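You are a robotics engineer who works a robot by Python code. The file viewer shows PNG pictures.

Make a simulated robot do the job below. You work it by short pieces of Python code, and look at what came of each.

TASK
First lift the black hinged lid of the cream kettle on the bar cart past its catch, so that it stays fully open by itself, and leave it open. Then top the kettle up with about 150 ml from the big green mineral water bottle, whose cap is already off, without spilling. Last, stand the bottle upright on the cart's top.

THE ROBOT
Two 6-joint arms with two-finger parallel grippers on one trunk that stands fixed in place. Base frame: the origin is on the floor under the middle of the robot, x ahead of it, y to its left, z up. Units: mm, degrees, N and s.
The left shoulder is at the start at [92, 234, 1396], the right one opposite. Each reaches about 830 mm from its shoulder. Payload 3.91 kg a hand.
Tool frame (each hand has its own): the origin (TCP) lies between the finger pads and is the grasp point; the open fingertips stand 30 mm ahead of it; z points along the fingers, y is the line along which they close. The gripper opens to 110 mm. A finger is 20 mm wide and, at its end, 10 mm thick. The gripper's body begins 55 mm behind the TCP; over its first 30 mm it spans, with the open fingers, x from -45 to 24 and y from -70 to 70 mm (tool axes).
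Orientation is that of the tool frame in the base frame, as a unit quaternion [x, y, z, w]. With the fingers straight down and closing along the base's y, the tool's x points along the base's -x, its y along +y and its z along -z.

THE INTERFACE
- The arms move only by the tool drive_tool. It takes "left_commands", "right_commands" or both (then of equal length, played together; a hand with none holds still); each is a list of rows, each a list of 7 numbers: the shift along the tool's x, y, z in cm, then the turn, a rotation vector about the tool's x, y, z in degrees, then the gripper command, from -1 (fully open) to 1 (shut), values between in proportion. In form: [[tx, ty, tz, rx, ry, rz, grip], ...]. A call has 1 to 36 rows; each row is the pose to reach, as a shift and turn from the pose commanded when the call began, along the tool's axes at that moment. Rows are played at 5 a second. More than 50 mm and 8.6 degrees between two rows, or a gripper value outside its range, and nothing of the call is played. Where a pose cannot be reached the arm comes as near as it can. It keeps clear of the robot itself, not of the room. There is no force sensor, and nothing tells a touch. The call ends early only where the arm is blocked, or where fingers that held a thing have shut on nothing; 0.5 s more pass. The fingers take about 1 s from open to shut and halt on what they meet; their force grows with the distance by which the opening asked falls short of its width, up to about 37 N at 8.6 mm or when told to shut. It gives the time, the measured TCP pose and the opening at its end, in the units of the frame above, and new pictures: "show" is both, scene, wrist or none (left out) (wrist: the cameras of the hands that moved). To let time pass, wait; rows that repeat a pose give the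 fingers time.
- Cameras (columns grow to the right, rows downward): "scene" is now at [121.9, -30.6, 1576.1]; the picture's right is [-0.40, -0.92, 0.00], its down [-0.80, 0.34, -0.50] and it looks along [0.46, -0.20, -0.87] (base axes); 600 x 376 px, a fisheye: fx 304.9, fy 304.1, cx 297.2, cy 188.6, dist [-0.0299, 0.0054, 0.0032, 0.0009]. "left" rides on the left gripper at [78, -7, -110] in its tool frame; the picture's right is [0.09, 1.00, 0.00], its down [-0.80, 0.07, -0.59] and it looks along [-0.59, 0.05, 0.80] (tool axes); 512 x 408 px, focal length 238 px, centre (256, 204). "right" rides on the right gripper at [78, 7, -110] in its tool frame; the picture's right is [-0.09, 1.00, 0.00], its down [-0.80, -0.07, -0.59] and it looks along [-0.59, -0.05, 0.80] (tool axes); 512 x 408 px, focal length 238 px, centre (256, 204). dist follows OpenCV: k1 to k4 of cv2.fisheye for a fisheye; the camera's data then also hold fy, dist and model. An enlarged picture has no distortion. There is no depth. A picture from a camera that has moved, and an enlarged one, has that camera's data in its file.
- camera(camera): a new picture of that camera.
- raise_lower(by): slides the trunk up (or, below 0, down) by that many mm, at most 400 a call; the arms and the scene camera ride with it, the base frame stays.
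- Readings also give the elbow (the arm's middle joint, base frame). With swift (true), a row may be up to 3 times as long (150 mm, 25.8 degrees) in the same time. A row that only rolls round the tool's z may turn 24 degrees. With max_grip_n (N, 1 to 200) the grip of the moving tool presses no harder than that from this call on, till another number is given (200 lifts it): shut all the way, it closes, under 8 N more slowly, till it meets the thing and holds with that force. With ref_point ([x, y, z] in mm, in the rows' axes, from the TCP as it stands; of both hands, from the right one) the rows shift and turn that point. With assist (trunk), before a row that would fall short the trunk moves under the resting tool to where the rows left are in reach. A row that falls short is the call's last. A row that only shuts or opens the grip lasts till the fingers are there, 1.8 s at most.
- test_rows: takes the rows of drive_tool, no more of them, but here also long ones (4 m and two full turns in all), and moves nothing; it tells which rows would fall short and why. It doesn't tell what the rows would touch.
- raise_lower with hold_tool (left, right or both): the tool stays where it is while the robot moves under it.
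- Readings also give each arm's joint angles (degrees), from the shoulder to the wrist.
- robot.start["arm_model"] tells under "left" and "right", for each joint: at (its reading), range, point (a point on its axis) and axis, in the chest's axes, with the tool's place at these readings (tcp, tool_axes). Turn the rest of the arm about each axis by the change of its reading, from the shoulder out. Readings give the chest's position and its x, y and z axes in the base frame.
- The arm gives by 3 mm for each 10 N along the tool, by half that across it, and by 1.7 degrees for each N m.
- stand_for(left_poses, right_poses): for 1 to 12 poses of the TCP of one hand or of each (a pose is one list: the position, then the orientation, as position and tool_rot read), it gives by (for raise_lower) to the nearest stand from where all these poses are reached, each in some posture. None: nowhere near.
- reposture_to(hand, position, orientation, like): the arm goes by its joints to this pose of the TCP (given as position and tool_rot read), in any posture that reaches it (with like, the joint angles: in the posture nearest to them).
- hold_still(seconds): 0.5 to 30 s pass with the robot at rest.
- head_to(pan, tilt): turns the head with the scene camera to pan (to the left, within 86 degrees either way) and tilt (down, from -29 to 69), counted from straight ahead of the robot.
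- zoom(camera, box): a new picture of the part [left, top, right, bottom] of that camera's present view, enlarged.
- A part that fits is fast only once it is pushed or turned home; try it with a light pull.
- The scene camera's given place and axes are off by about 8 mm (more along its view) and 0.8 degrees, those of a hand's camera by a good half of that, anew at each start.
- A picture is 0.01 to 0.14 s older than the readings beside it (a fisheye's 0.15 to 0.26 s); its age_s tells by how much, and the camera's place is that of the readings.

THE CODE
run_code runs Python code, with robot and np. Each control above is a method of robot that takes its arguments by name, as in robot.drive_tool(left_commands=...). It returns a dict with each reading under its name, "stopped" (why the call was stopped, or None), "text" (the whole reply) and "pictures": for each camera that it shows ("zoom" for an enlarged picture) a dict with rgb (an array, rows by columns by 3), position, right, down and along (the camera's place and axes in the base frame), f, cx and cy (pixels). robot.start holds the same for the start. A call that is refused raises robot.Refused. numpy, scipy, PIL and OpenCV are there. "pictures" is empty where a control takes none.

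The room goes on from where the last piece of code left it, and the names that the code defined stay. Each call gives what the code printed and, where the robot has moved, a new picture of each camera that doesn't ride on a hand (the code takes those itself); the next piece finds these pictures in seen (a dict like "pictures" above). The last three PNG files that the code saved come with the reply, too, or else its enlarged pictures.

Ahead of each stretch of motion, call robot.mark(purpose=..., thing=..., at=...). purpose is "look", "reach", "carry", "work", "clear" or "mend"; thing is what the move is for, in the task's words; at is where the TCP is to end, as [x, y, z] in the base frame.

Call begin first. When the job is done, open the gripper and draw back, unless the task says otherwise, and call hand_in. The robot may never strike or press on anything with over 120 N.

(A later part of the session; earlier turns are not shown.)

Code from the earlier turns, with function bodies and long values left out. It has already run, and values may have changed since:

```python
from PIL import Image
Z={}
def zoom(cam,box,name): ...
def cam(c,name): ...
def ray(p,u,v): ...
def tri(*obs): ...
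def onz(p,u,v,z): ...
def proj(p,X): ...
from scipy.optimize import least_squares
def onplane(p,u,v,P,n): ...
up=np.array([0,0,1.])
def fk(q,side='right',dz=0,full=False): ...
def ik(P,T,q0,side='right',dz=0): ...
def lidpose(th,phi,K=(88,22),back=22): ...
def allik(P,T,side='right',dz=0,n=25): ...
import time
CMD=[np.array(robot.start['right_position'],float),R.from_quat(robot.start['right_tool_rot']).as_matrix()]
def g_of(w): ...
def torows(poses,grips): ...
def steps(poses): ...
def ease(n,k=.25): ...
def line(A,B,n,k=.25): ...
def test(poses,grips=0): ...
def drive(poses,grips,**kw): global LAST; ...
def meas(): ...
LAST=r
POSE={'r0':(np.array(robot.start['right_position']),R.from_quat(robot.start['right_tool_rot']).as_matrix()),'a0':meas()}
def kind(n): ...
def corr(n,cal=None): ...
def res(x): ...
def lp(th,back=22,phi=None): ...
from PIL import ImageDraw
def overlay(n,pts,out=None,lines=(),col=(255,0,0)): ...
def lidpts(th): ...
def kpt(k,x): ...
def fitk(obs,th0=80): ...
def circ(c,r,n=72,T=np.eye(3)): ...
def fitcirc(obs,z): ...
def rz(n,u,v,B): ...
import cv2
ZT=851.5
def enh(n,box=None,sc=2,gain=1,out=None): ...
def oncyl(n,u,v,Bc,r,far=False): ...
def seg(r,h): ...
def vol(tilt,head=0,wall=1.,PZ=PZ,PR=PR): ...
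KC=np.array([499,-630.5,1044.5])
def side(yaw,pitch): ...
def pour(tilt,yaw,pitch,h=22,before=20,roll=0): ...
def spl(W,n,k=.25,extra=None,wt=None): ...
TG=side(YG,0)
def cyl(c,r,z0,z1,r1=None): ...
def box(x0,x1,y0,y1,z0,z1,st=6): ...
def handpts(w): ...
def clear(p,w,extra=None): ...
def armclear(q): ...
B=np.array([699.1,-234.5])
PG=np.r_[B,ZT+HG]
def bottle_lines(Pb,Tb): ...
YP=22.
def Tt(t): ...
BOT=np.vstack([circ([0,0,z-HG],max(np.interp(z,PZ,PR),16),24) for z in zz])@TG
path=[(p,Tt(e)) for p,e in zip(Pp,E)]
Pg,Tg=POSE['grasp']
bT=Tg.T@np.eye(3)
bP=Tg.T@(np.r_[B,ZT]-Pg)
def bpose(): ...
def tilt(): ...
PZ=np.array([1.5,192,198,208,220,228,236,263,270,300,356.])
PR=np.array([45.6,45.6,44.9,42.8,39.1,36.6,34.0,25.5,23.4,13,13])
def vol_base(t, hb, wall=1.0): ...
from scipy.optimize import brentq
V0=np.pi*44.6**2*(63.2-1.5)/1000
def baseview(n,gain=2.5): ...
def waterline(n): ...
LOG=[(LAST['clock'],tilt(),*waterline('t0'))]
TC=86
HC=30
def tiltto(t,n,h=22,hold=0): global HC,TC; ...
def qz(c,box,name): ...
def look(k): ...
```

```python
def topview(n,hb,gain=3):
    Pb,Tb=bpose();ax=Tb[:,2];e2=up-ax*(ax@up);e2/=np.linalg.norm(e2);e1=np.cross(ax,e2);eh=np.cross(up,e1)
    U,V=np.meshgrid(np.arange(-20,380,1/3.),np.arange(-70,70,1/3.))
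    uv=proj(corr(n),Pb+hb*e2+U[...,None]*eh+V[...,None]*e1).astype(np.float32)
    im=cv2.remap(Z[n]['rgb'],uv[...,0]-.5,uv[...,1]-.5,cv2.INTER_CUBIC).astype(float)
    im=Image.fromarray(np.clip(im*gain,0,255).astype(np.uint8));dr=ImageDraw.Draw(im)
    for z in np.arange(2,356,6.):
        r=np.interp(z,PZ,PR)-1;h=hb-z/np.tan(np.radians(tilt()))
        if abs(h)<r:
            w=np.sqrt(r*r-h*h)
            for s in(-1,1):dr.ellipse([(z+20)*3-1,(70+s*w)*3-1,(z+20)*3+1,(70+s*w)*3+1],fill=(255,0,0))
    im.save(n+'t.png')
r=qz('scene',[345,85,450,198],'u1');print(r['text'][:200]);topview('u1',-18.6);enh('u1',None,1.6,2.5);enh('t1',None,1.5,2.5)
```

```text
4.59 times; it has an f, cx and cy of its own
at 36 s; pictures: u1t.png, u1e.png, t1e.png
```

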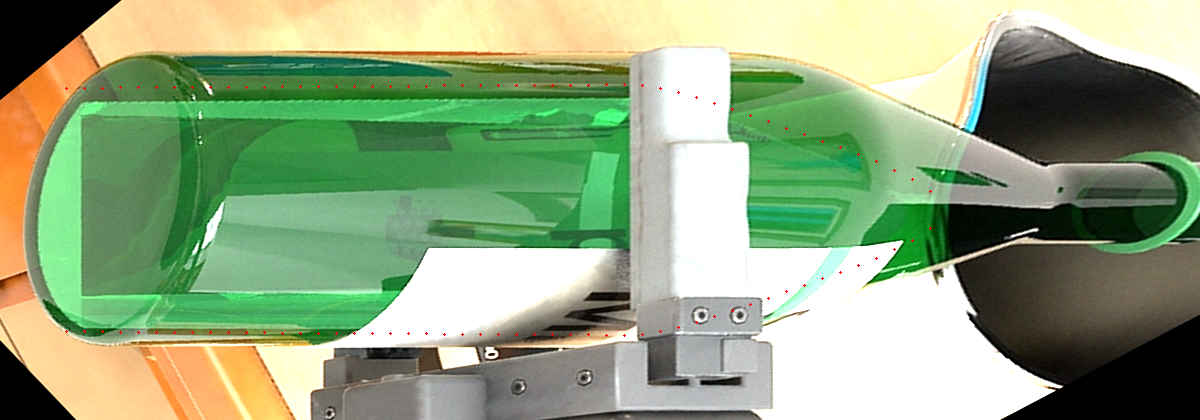

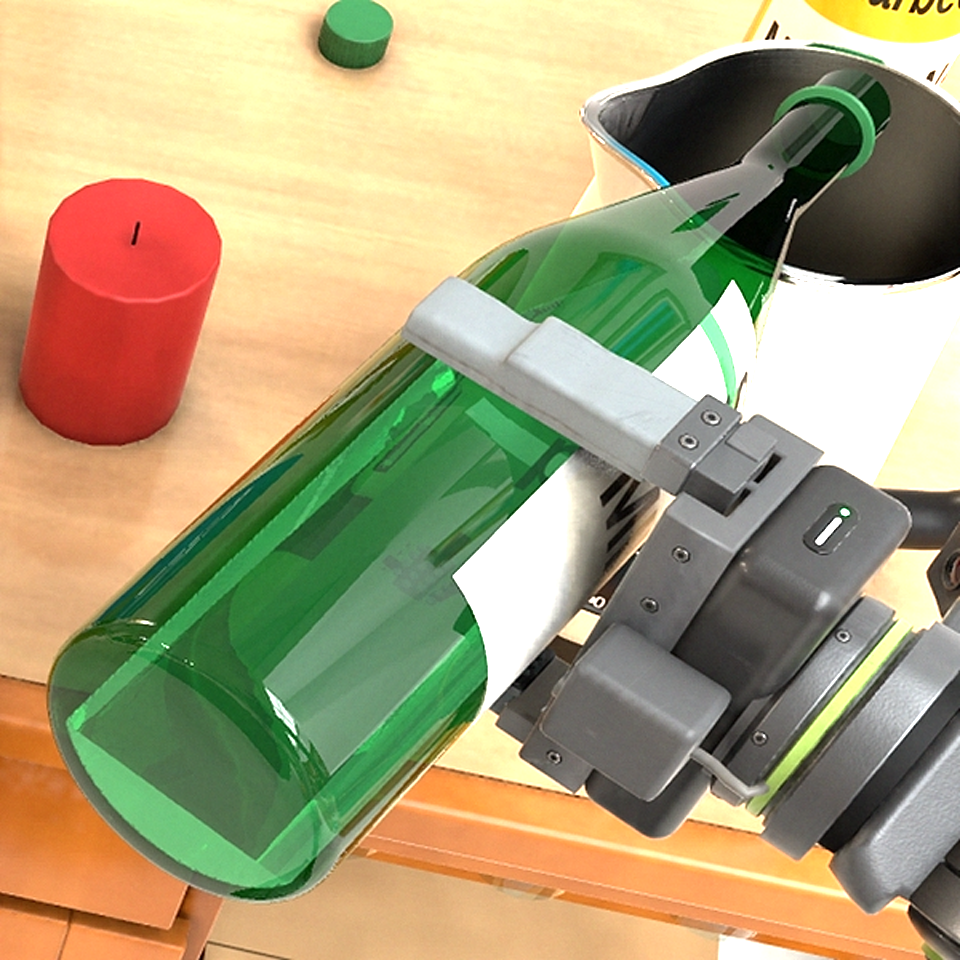

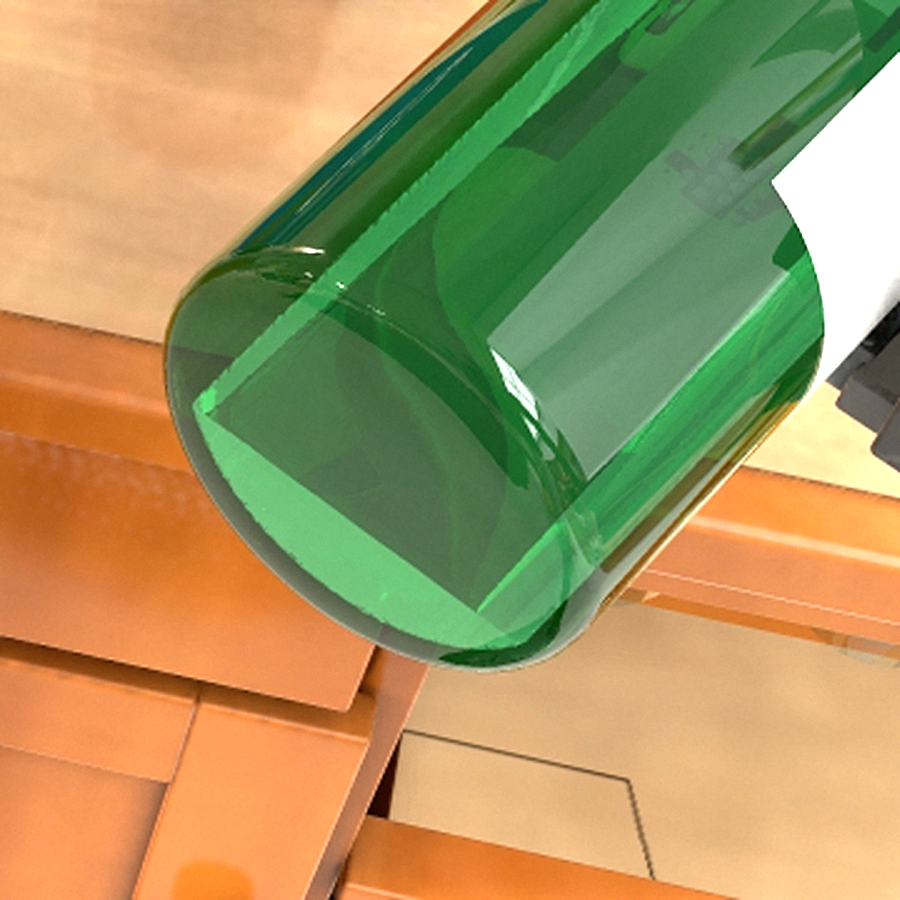

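```python
tiltto(92.4,5,hold=5);look(2)
```

```text
t 37.8 pos [ 409.7 -407.5 1088.7] err [ 0.7  0.2 -0. ] [-0.08  0.1   0.15] w 91.0 q [-27.9, 48.3, 0.0, 106.4, -2.1, 22.8, -42.8] chest [4.8, -2.3, 1390.6]
(37.8, np.float64(92.41), np.float64(-14.6), np.float64(-41.9)) V(offset 6.1) 420
at 38 s; pictures: scene, t2b.png, m2e.png
```

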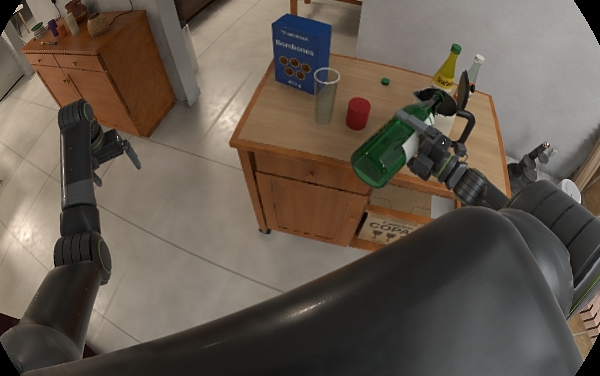

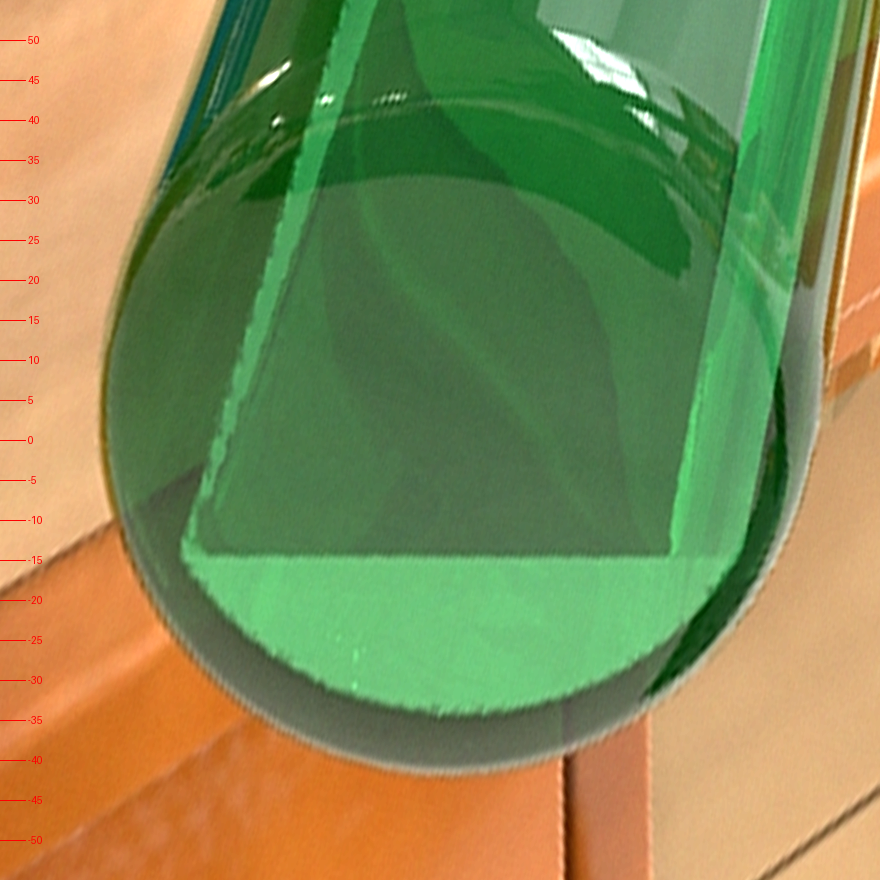

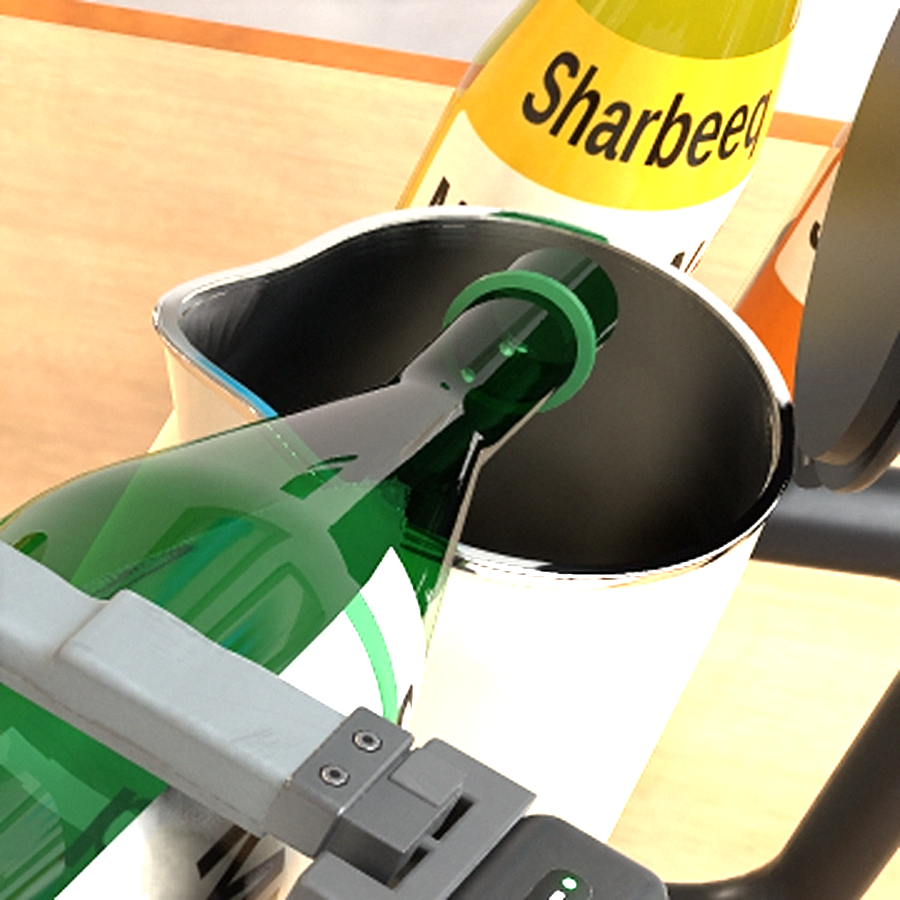

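```python
from scipy.ndimage import gaussian_filter1d as gf
def segfit(n):
    im=np.array(Image.open(n+'b.png')).astype(float);G=im[...,1]
    y0=500+gf(G[:,330:600].mean(1),2,order=1)[500:720].argmax();D=im[...,1]-im[...,0]
    pts=[]
    for x_ in range(200,720,6):
        col=gf(D[:,x_:x_+6].mean(1),2.5,order=1);sl=col[y0+8:745]
        if len(sl) and sl.min()<-2.5 and G[y0+6,x_+3]>165:pts.append((x_+3,y0+8+sl.argmin()))
    pts=np.array(pts)/8
    s=least_squares(lambda y:np.linalg.norm(pts-y[:2],axis=1)-y[2],[57,48,41],loss='soft_l1',f_scale=.2)
    s2=least_squares(lambda y:np.linalg.norm(pts-y[:2],axis=1)-41,[57,48],loss='soft_l1',f_scale=.2)
    return dict(line=55-y0/8,R=round(s.x[2],1),cen=round(55-s.x[1],1),depth=round(s.x[1]+s.x[2]-y0/8,2),depth41=round(s2.x[1]+41-y0/8,2),n=len(pts))
look(3)
for k in (1,2,3):print(k,segfit('t%d'%k))
for t in (86,90.86,92.41,93,94,95):print(t,[round(brentq(lambda h:vol_base(t,h)-V,-60,44),1) for V in (V0,V0-75,V0-150)])
```

```text
(37.8, np.float64(92.41), np.float64(-14.6), np.float64(-41.9)) V(offset 6.1) 420
1 {'line': np.float64(-11.125), 'R': np.float64(107.9), 'cen': np.float64(74.4), 'depth': np.float64(22.31), 'depth41': np.float64(22.84), 'n': 87}
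2 {'line': np.float64(-14.5), 'R': np.float64(87.3), 'cen': np.float64(53.1), 'depth': np.float64(19.76), 'depth41': np.float64(19.76), 'n': 87}
3 {'line': np.float64(-14.5), 'R': np.float64(95.9), 'cen': np.float64(61.5), 'depth': np.float64(19.9), 'depth41': np.float64(19.93), 'n': 87}
86 [-8.2, -12.2, -16.5]
90.86 [-18.5, -22.2, -26.2]
92.41 [-22.2, -25.7, -29.6]
93 [-23.7, -27.1, -31.0]
94 [-26.3, -29.7, -33.4]
95 [-28.9, -32.3, -35.9]
at 38 s; pictures: t3b.png, m3e.png
```

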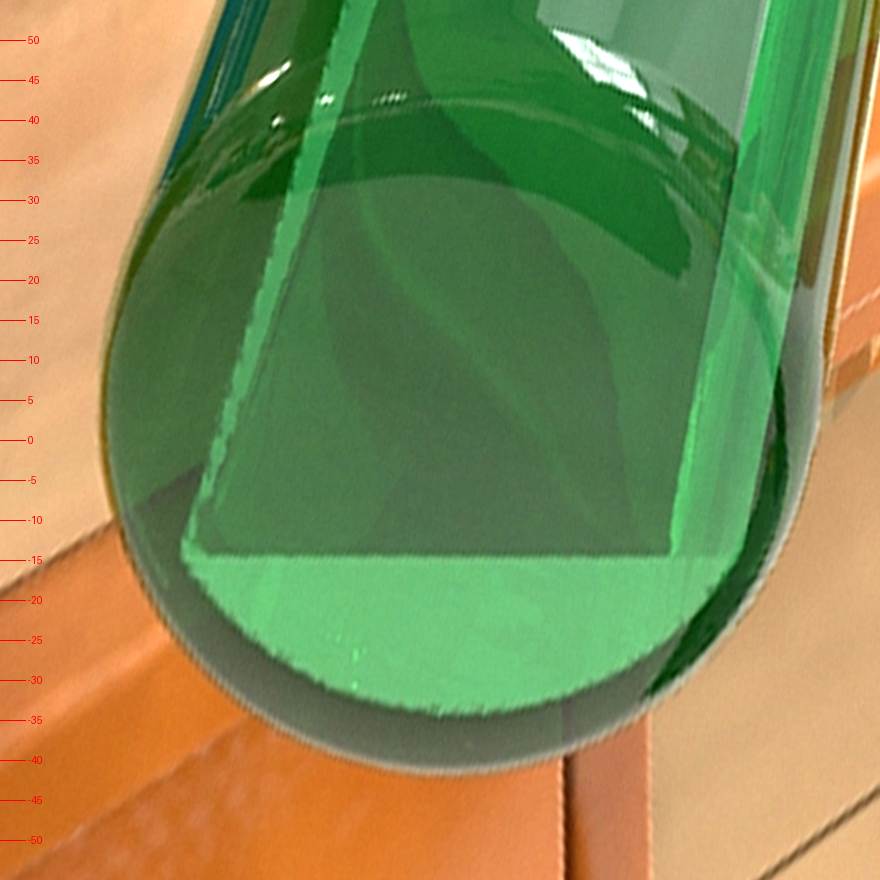

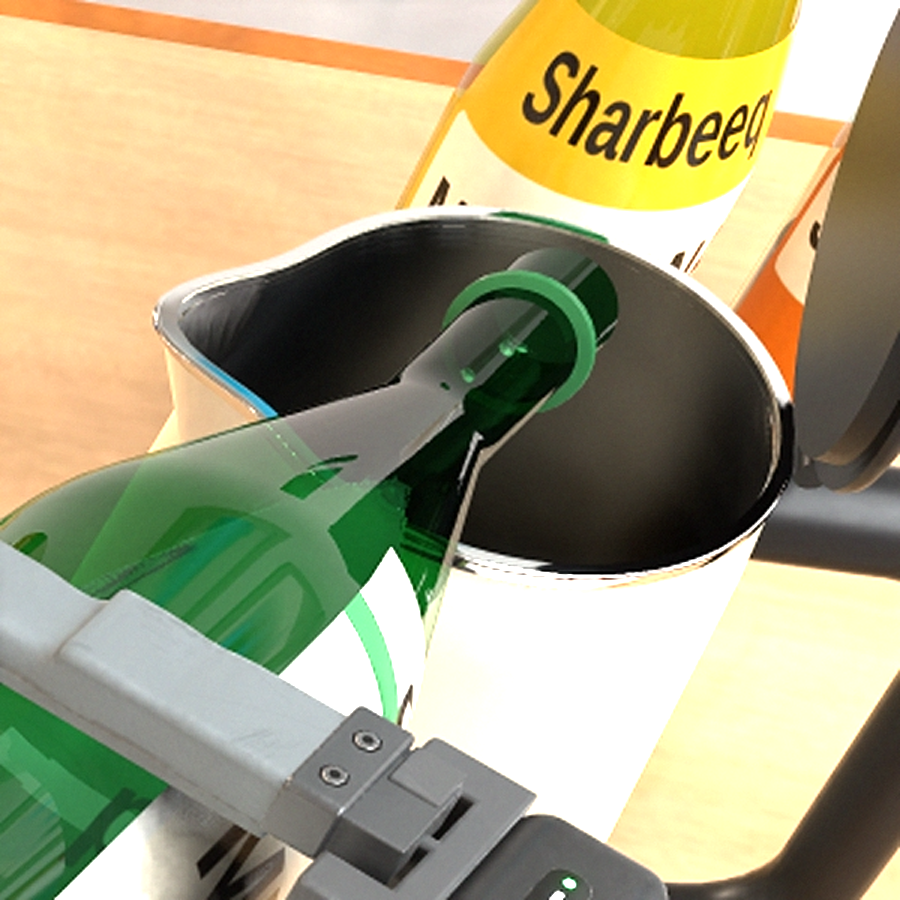

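```python
def est(k):
    t,l,e=LOG[-1][1:];sf=segfit('t%d'%k)
    print('line',l,'rel',round(l-e,1),'depth',sf['depth41'],'poured by line',[round(V0-vol_base(t,-22.2+(l+14.6)/s)) for s in(1,.92)],'by rel',[round(V0-vol_base(t,-22.2+(l-e-27.3-.26*(t-92.41))/s)) for s in(1,.92)])
tiltto(93.4,4,hold=8);look(4);est(4)
```

```text
t 40.3 pos [ 408.8 -406.6 1091.9] err [-0.4  1.5 -0.7] [ 0.05 -0.01  0.1 ] w 91.0 q [-28.1, 48.7, 0.0, 106.9, -0.7, 22.7, -42.6] chest [4.8, -2.3, 1390.6]
(40.3, np.float64(93.49), np.float64(-16.7), np.float64(-40.1)) V(offset 6.1) 434
line -16.7 rel 23.4 depth 19.7 poured by line [-15, -10] by rel [32, 40]
at 41 s; pictures: scene, t4b.png, m4e.png
```

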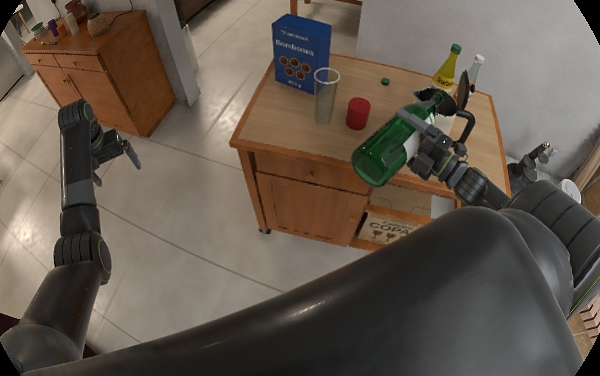

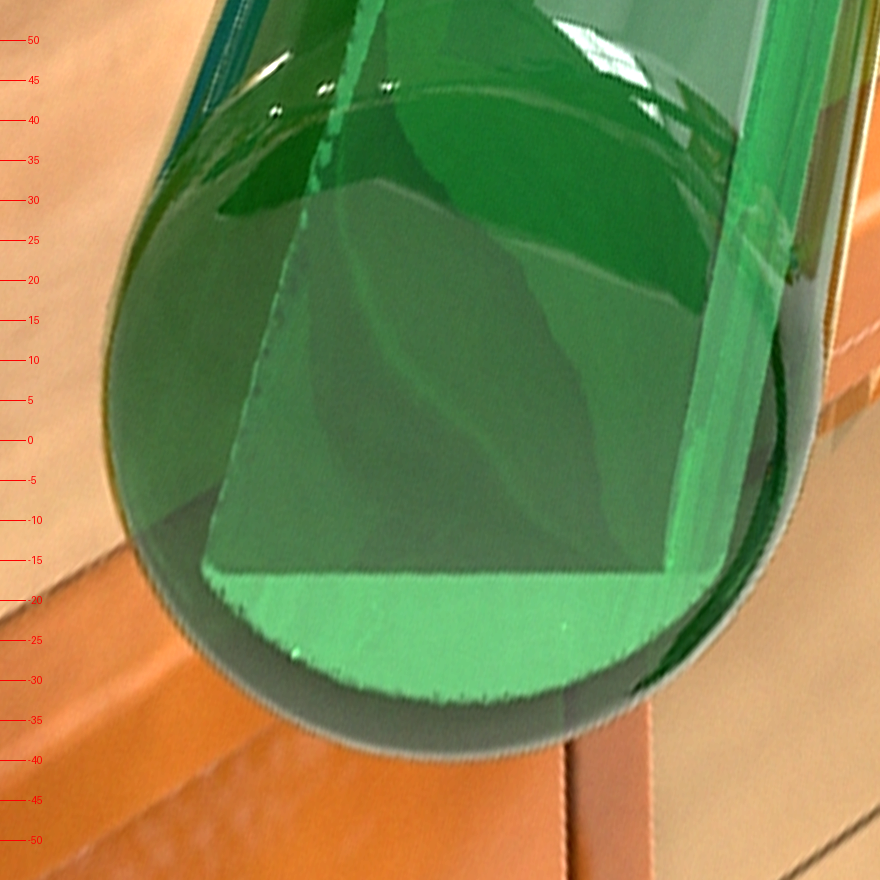

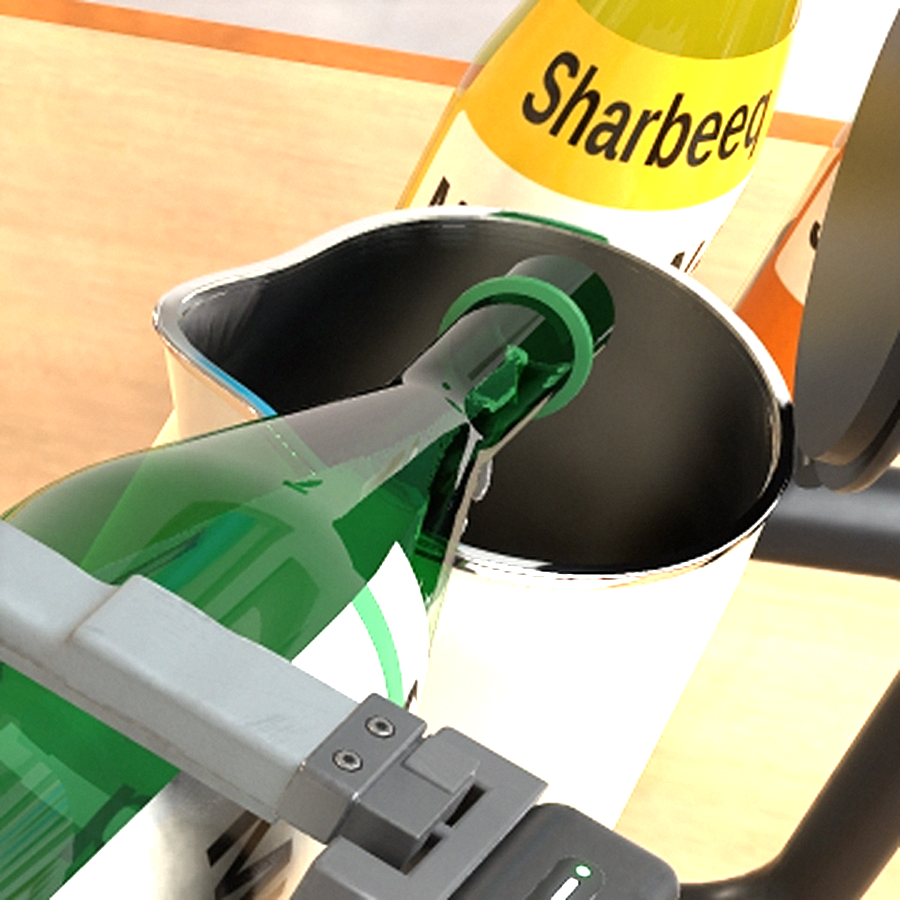

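```python
def gauge(n):
    Pb,Tb=bpose();ax=Tb[:,2];e2=up-ax*(ax@up);e2/=np.linalg.norm(e2);e1=np.cross(ax,e2)
    g=np.arange(-48,12,.1);U,V=np.meshgrid(np.arange(-4,9,.25),g)
    uv=proj(corr(n),Pb+1.5*ax+U[...,None]*e1+V[...,None]*e2).astype(np.float32)
    im=cv2.remap(Z[n]['rgb'],uv[...,0]-.5,uv[...,1]-.5,cv2.INTER_CUBIC).astype(float)
    l,e=waterline(n);pr=gf(im[...,1].mean(1),3,order=1);pr[(g<e+3)|(g>l)]=0;b=g[pr.argmax()]-.15;t=tilt()
    v=[V0-vol_base(t,-22.2+x/s) for x in (l-b-19.8,l-e-27.3) for s in(1,.92)]
    print(n,'clock',LAST['clock'],'tilt %.2f line %.1f rel %.1f depth %.1f'%(t,l,l-e,l-b),np.round(v));return np.mean(v)
gauge('t4')
tiltto(94.6,4,hold=6)
k=5
for i in range(4):
    qz('scene',[348,143,400,195],'t%d'%k);v=gauge('t%d'%k);k+=1
    if v>125:break
    LAST=robot.hold_still(seconds=1.0)
if v>125:
    tiltto(86,8,h=30)
look(k)
```

```text
t4 clock 40.3 tilt 93.49 line -16.7 rel 23.4 depth 16.0 [22. 30. 26. 33.]
t 45.0 pos [ 408.6 -408.5 1096.4] err [-0.8  0.2 -0.8] [-0.01 -0.2   0.14] w 90.6 q [-28.4, 49.7, 0.0, 107.5, 1.3, 22.3, -42.8] chest [4.8, -2.3, 1390.6]
t5 clock 45.0 tilt 94.57 line -22.0 rel 19.1 depth 12.1 [47. 61. 59. 74.]
t6 clock 46.3 tilt 94.57 line -22.5 rel 18.7 depth 11.7 [56. 71. 68. 84.]
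t7 clock 47.5 tilt 94.57 line -23.1 rel 18.1 depth 11.1 [69. 85. 80. 97.]
t8 clock 48.8 tilt 94.57 line -23.2 rel 18.0 depth 11.0 [ 71.  87.  83. 100.]
(50.0, np.float64(94.57), np.float64(-24.0), np.float64(-41.3)) V(offset 6.1) 333
at 50 s; pictures: scene, t9b.png, m9e.png
```

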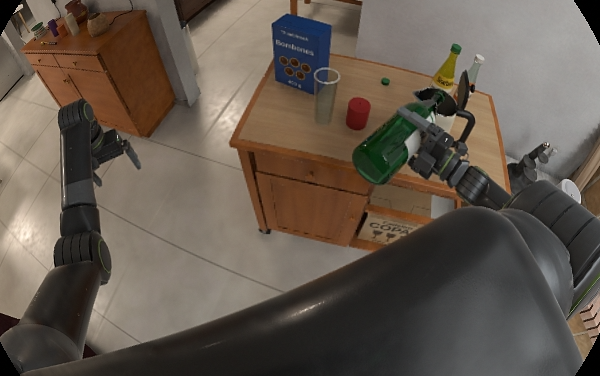

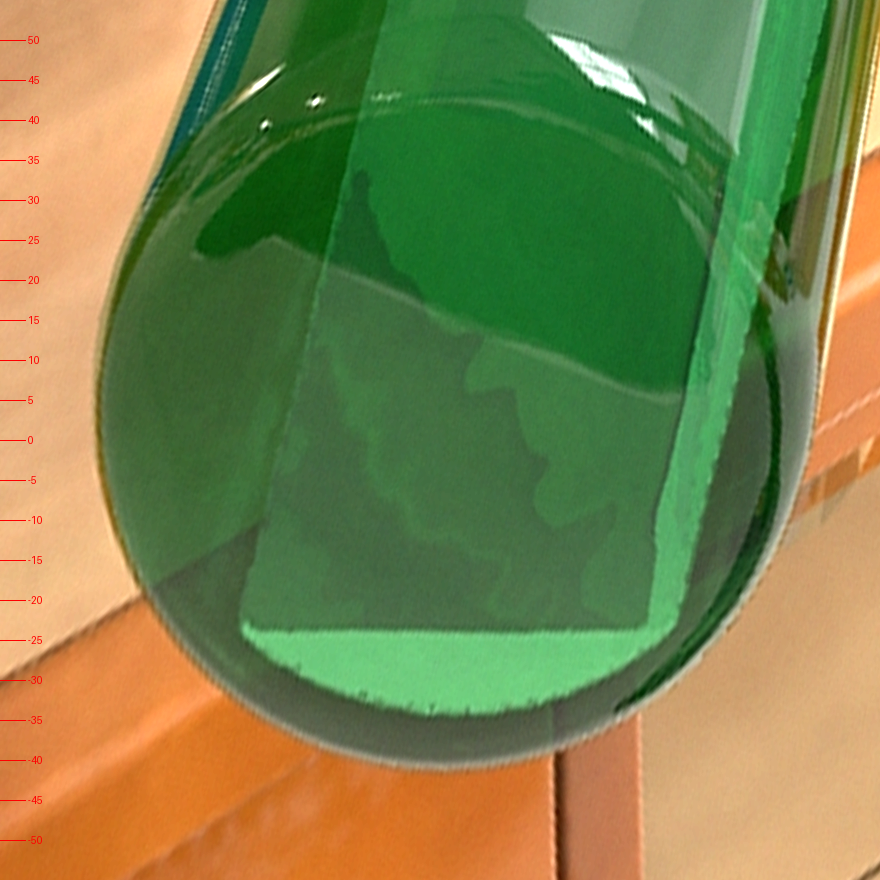

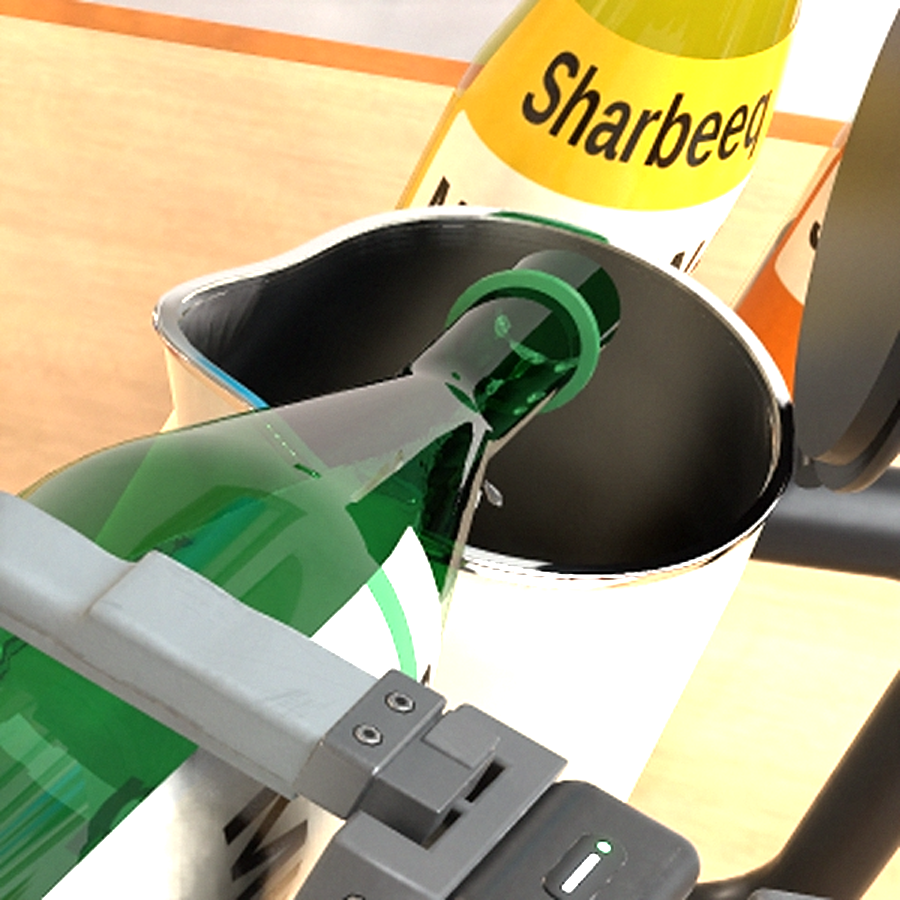

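```python
tiltto(95.1,3,hold=7)
k=10
for i in range(6):
    qz('scene',[348,143,400,195],'t%d'%k);v=gauge('t%d'%k);k+=1
    if v>141:break
    LAST=robot.hold_still(seconds=float(np.clip((145-v)/9,.5,2)))
tiltto(86,9,h=30)
look(20)
```

```text
t 54.8 pos [ 409.6 -408.1 1099.6] err [0.1 0.8 0.5] [-0.24  0.24  0.16] w 90.6 q [-28.4, 50.2, 0.0, 108.0, 1.5, 21.6, -42.1] chest [4.7, -2.3, 1390.6]
t10 clock 54.8 tilt 95.01 line -26.9 rel 14.9 depth 7.8 [114. 135. 123. 144.]
t11 clock 56.9 tilt 95.01 line -27.4 rel 14.3 depth 7.2 [126. 148. 135. 157.]
t 59.2 pos [ 409.2 -405.4 1071.3] err [ 0.6  1.3 -0.8] [0.22 0.24 0.14] w 90.6 q [-26.9, 45.4, 0.0, 103.7, -7.2, 24.8, -46.2] chest [4.7, -2.1, 1390.6]
(59.2, np.float64(86.34), np.float64(-5.2), np.float64(-39.3)) V(offset 6.1) 339
at 60 s; pictures: scene, t20b.png, m20e.png
```

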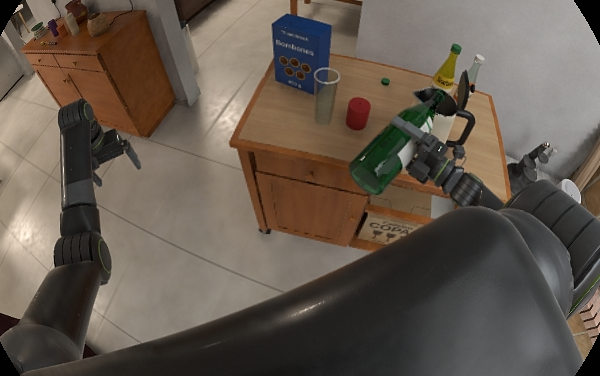

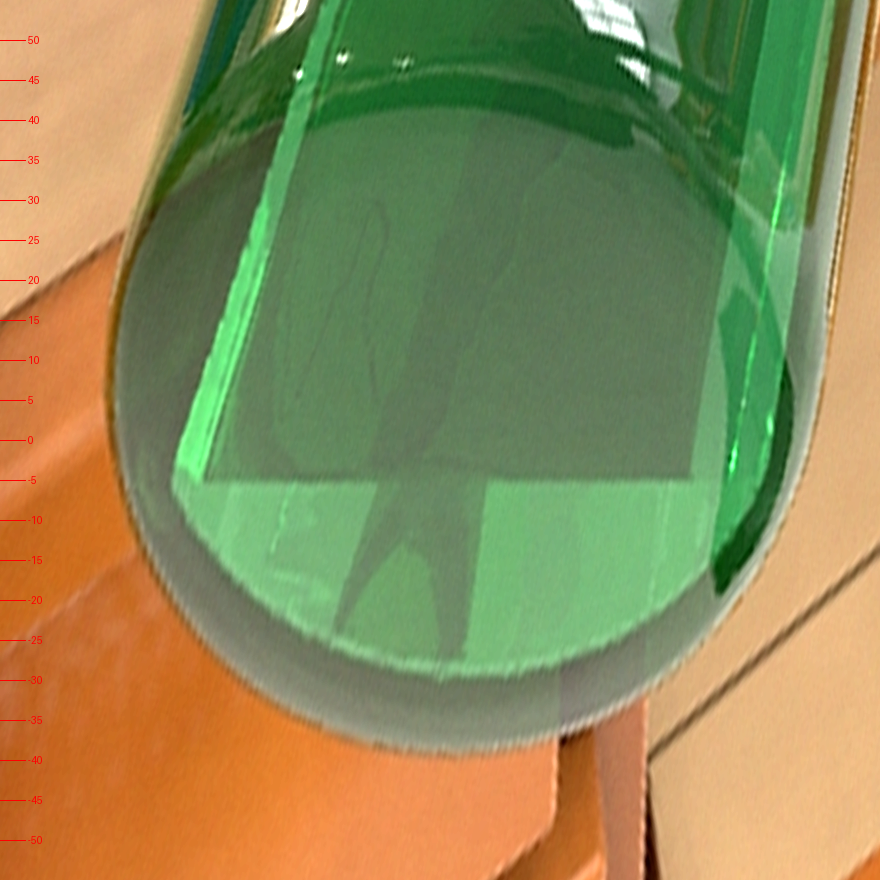

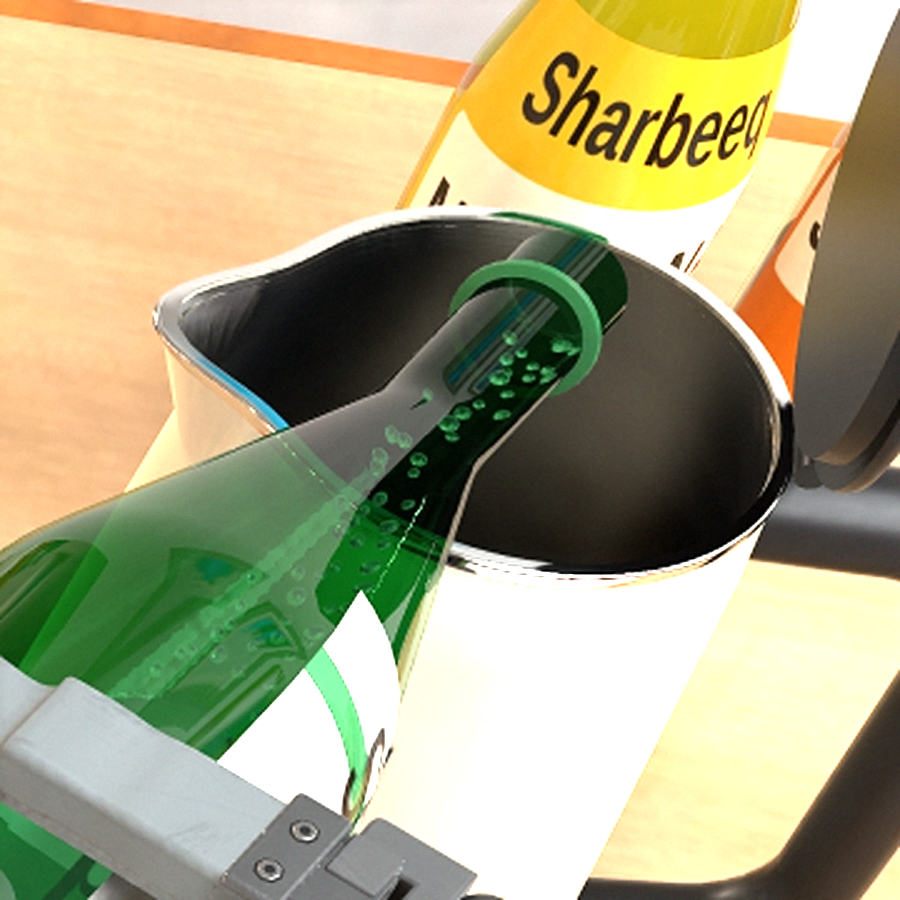

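```python
def volh(t,hb,wall,z0):
    z=np.linspace(z0,PZ[-1],800);r=np.interp(z,PZ,PR)-wall;t=np.radians(t)
    return np.trapezoid(seg(r,hb-(z-z0)/np.tan(t)),z)/1000
for wall,z0 in((1.5,1.5),(1.5,4),(5,5),(5,7)):
    print(wall,z0,'upright',round(np.pi*(45.6-wall)**2*(63.2-z0)/1000),[round(volh(t,h,wall,z0)) for t,h in((85.98,-8.5),(90.86,-18.4),(92.41,-20.8),(93.49,-24.5),(94.57,-28.5),(94.57,-30.3),(95.01,-32.8),(95.01,-33.4),(86.34,-15.9))],'full',round(volh(90,99,wall,z0)))
look(21)
```

```text
1.5 1.5 upright 377 [366, 375, 403, 381, 355, 316, 287, 275, 246] full 1507
1.5 4 upright 362 [364, 371, 398, 375, 348, 310, 282, 269, 245] full 1492
5 5 upright 301 [284, 285, 304, 283, 258, 224, 200, 189, 180] full 1235
5 7 upright 291 [283, 282, 301, 279, 254, 221, 196, 186, 179] full 1224
(59.2, np.float64(86.34), np.float64(-8.2), np.float64(-39.5)) V(offset 6.1) 284
at 62 s; pictures: t21b.png, m21e.png
```

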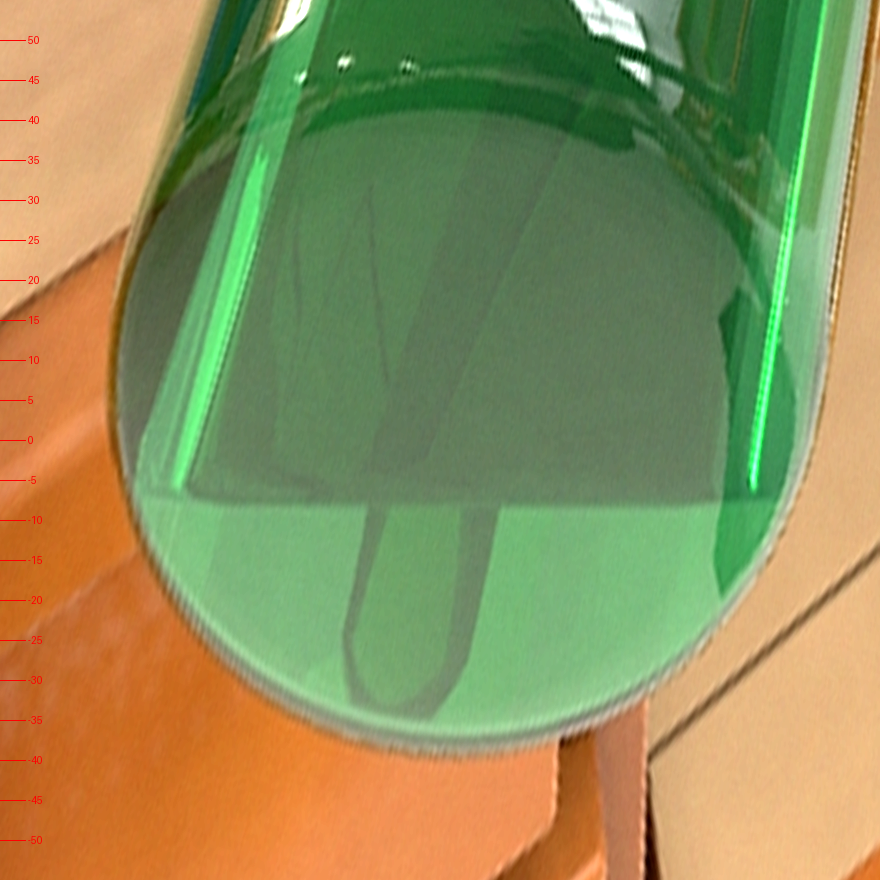

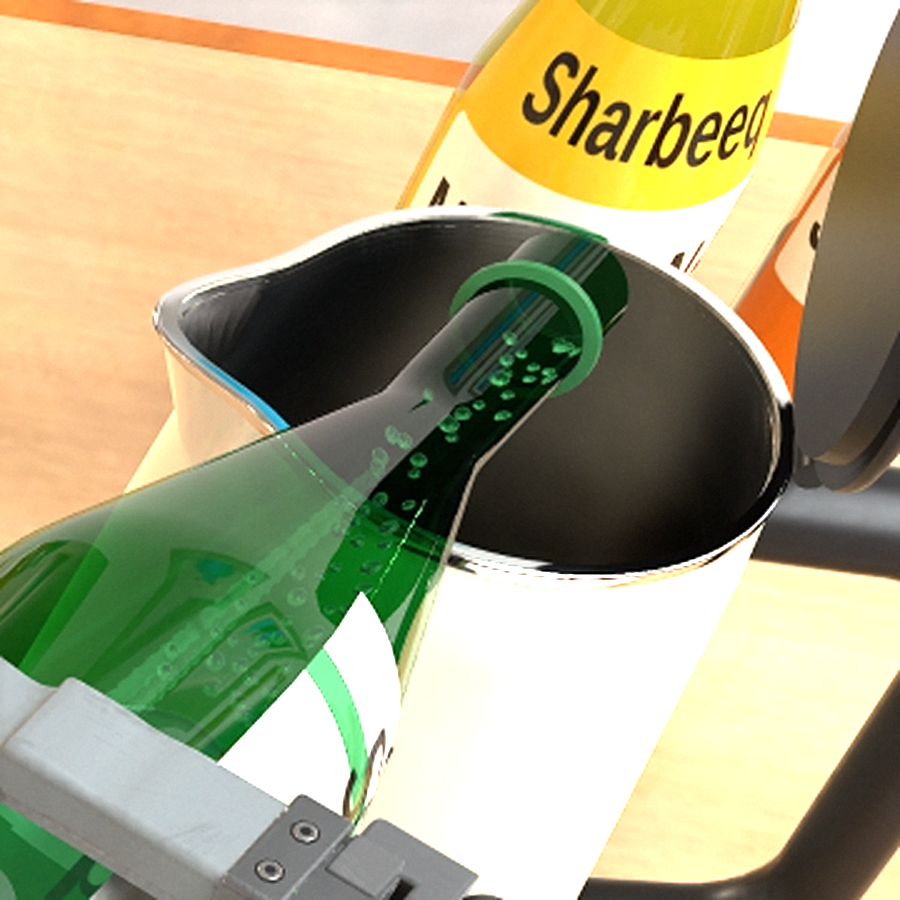

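```python
robot.mark(purpose='work',thing='top the kettle up from the big green mineral water bottle',at=pour(95.8,YP,0)[0].round().tolist())
def gauge2(n):
    l,e=waterline(n);t=tilt();v=V0-vol_base(t,-22.2+l-e-27.3);gauge(n);return v
tiltto(95.8,10,hold=12);tstart=LAST['clock']-2.6
k=22
for i in range(3):
    qz('scene',[348,143,400,195],'t%d'%k);v=gauge2('t%d'%k);k+=1
    if v>172 or LAST['clock']-tstart>5.5:break
    dt=float(np.clip((178-v)/9.5-.3,.5,2.2));LAST=robot.hold_still(seconds=dt)
tiltto(86,9,h=30)
time.sleep(2)
look(30)
```

```text
t 66.3 pos [ 409.8 -409.3 1101.4] err [ 0.2  0.  -0.4] [ 0.17 -0.05  0.16] w 90.6 q [-28.6, 50.8, 0.0, 108.2, 3.3, 21.7, -42.5] chest [4.7, -2.2, 1390.6]
t22 clock 66.3 tilt 95.99 line -29.6 rel 11.5 depth 4.7 [123. 150. 138. 165.]
t23 clock 68.8 tilt 95.99 line -31.4 rel 9.7 depth 2.8 [161. 189. 174. 202.]
t 71.3 pos [ 408.6 -407.3 1071.9] err [ 0.  -0.6 -0.2] [0.17 0.17 0.08] w 90.5 q [-26.8, 45.4, 0.0, 103.5, -7.1, 24.9, -46.2] chest [4.7, -2.1, 1390.6]
(71.3, np.float64(86.27), np.float64(-14.7), np.float64(-42.0)) V(offset 6.1) 176
at 72 s; pictures: scene, t30b.png, m30e.png
```

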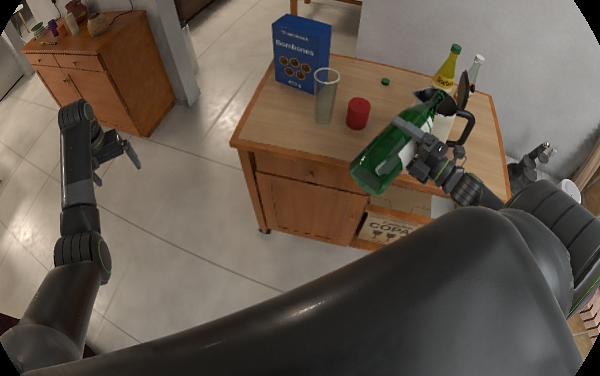

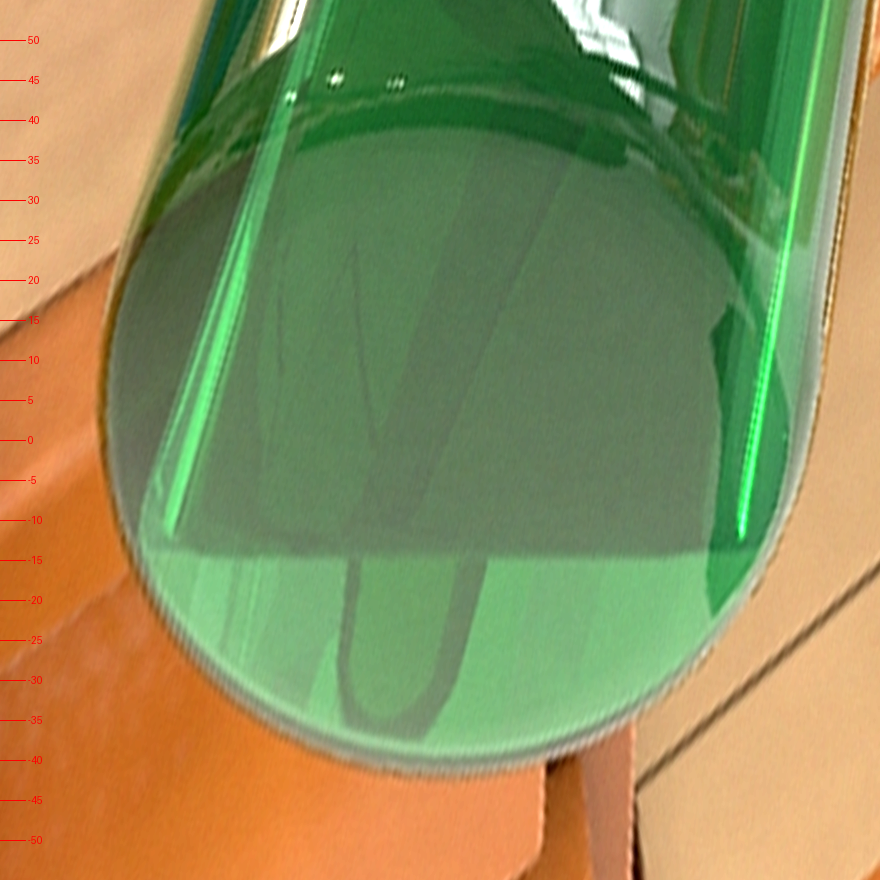

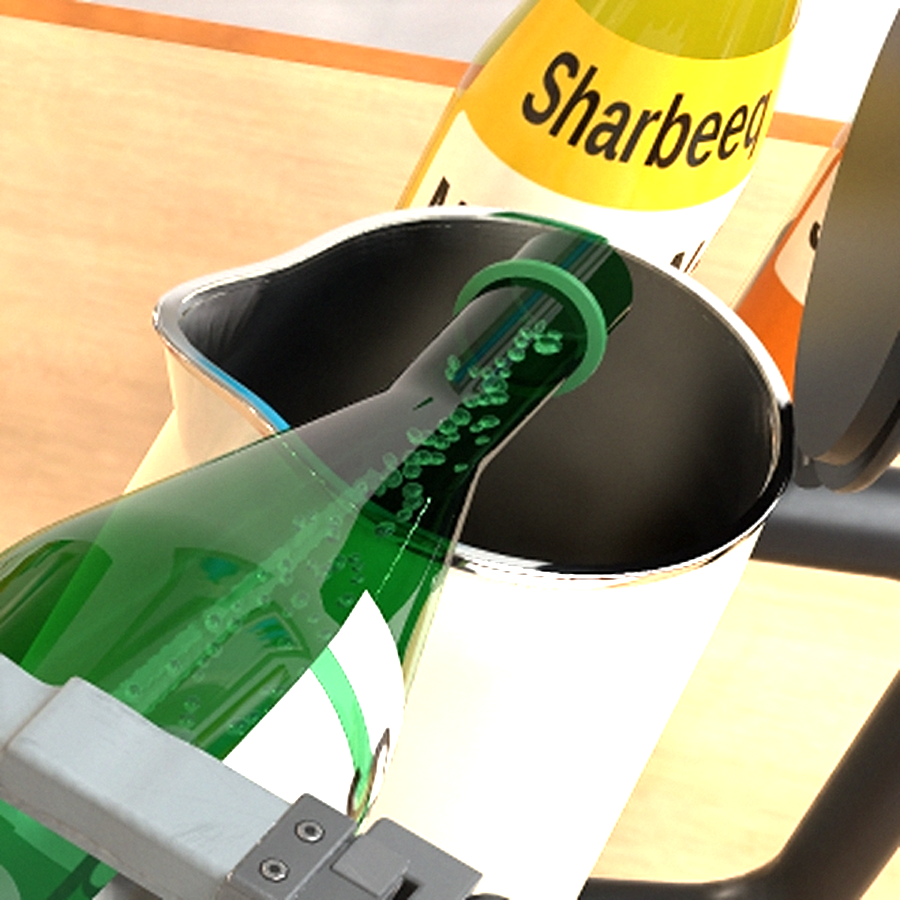

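```python
qz('scene',[348,146,400,198],'t31');l,e=waterline('t31');hb=-8.5+(l-e-38.3)-.1
print(l,e,hb,[(round(volh(85.98,-8.5,w,z)-volh(tilt(),hb,w,z))) for w,z in((1.5,3),(5,6))])
nin=np.array([.778,-.628,0])
PD=PG+np.array([8,0,0])
Pp,E=spl([CMD[0],[480,-372,1076],[600,-290,1066],PD+[-4,-2,36],PD+[0,0,6]],27,.25,extra=[86,56,20,0,0],wt=[110,140,135,50])
path=[(p,Tt(e)) for p,e in zip(Pp,E)]
r=test(path+[(PD,TG)],1);cl=[clear(p,91,BOT) for p in path];print({k:min(c[k] for c in cl) for k in cl[0]})
cam('right','h1')
```

```text
-14.7 -42.0 -19.599999999999998 [180, 155]
steps [24.5  6. ]
every row is in reach
{'lid': 42, 'knob': 71, 'kettle': 26, 'glass': 26, 'candle': 101, 'yellow': 175, 'box': 148}
h1 (408, 512, 3) {'position': array([ 336.1, -522.1, 1071.6]), 'right': array([-0.01 ,  0.019, -1.   ]), 'down': array([-0.853,  0.522,  0.018]), 'along': array([0.522, 0.853, 0.011]), 'f': 238.2, 'cx': 256.0, 'cy': 204.0, 'age_s': 0.044}
at 72 s; pictures: scene, h1.png
```

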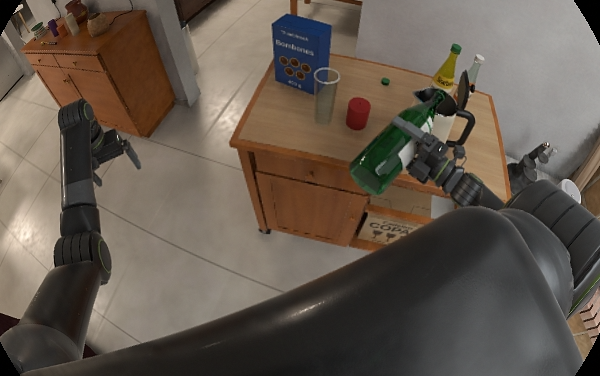

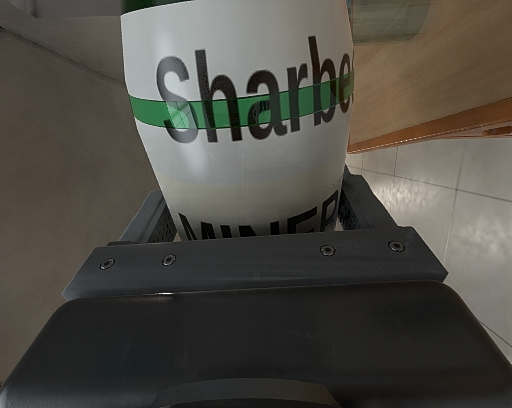

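```python
PD=PG+np.array([5,1,-.5])
Pp,E=spl([CMD[0],[480,-372,1076],[600,-288,1066],PD+[-4,-2,36],PD],30,.27,extra=[86,56,20,0,0],wt=[110,140,135,60])
path=[(p,Tt(e)) for p,e in zip(Pp,E)];print(steps(path))
robot.mark(purpose='carry',thing='big green mineral water bottle',at=PD.round().tolist())
drive(path,1)
cam('right','i0');zoom('scene',[230,25,350,155],'s19');zoom('scene',[257,100,307,150],'s20')
overlay('s19',[],lines=bottle_lines(np.r_[PD[:2],ZT],np.eye(3)))
```

```text
[22.9  5.7]
t 77.8 pos [ 704.6 -232.5  985.9] err [ 0.5  1.  -0.1] [-0.11  0.14  0.1 ] w 90.5 q [24.4, 10.9, 0.0, 50.0, -46.8, 28.2, -125.0] chest [7.7, -0.9, 1391.5]
i0 (408, 512, 3) {'position': array([ 605.1, -280.6, 1064.3]), 'right': array([ 0.374, -0.923, -0.088]), 'down': array([-0.581, -0.159, -0.799]), 'along': array([ 0.724,  0.349, -0.595]), 'f': 238.2, 'cx': 256.0, 'cy': 204.0, 'age_s': 0.027}
s19 (600, 600, 3) {'position': array([ 124.1,  -29.1, 1575.7]), 'right': array([-0.398, -0.917,  0.002]), 'down': array([-0.797,  0.344, -0.497]), 'along': array([ 0.455, -0.199, -0.868]), 'f': 1188.4, 'cx': 332.8, 'cy': 731.5, 'age_s': 0.182}
s20 (600, 600, 3) {'position': array([ 124.1,  -29.1, 1575.7]), 'right': array([-0.398, -0.917,  0.002]), 'down': array([-0.797,  0.344, -0.497]), 'along': array([ 0.455, -0.199, -0.868]), 'f': 2238.2, 'cx': 416.3, 'cy': 781.3, 'age_s': 0.182}
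at 78 s; pictures: scene, i0.png, s20.png, s19.png
```

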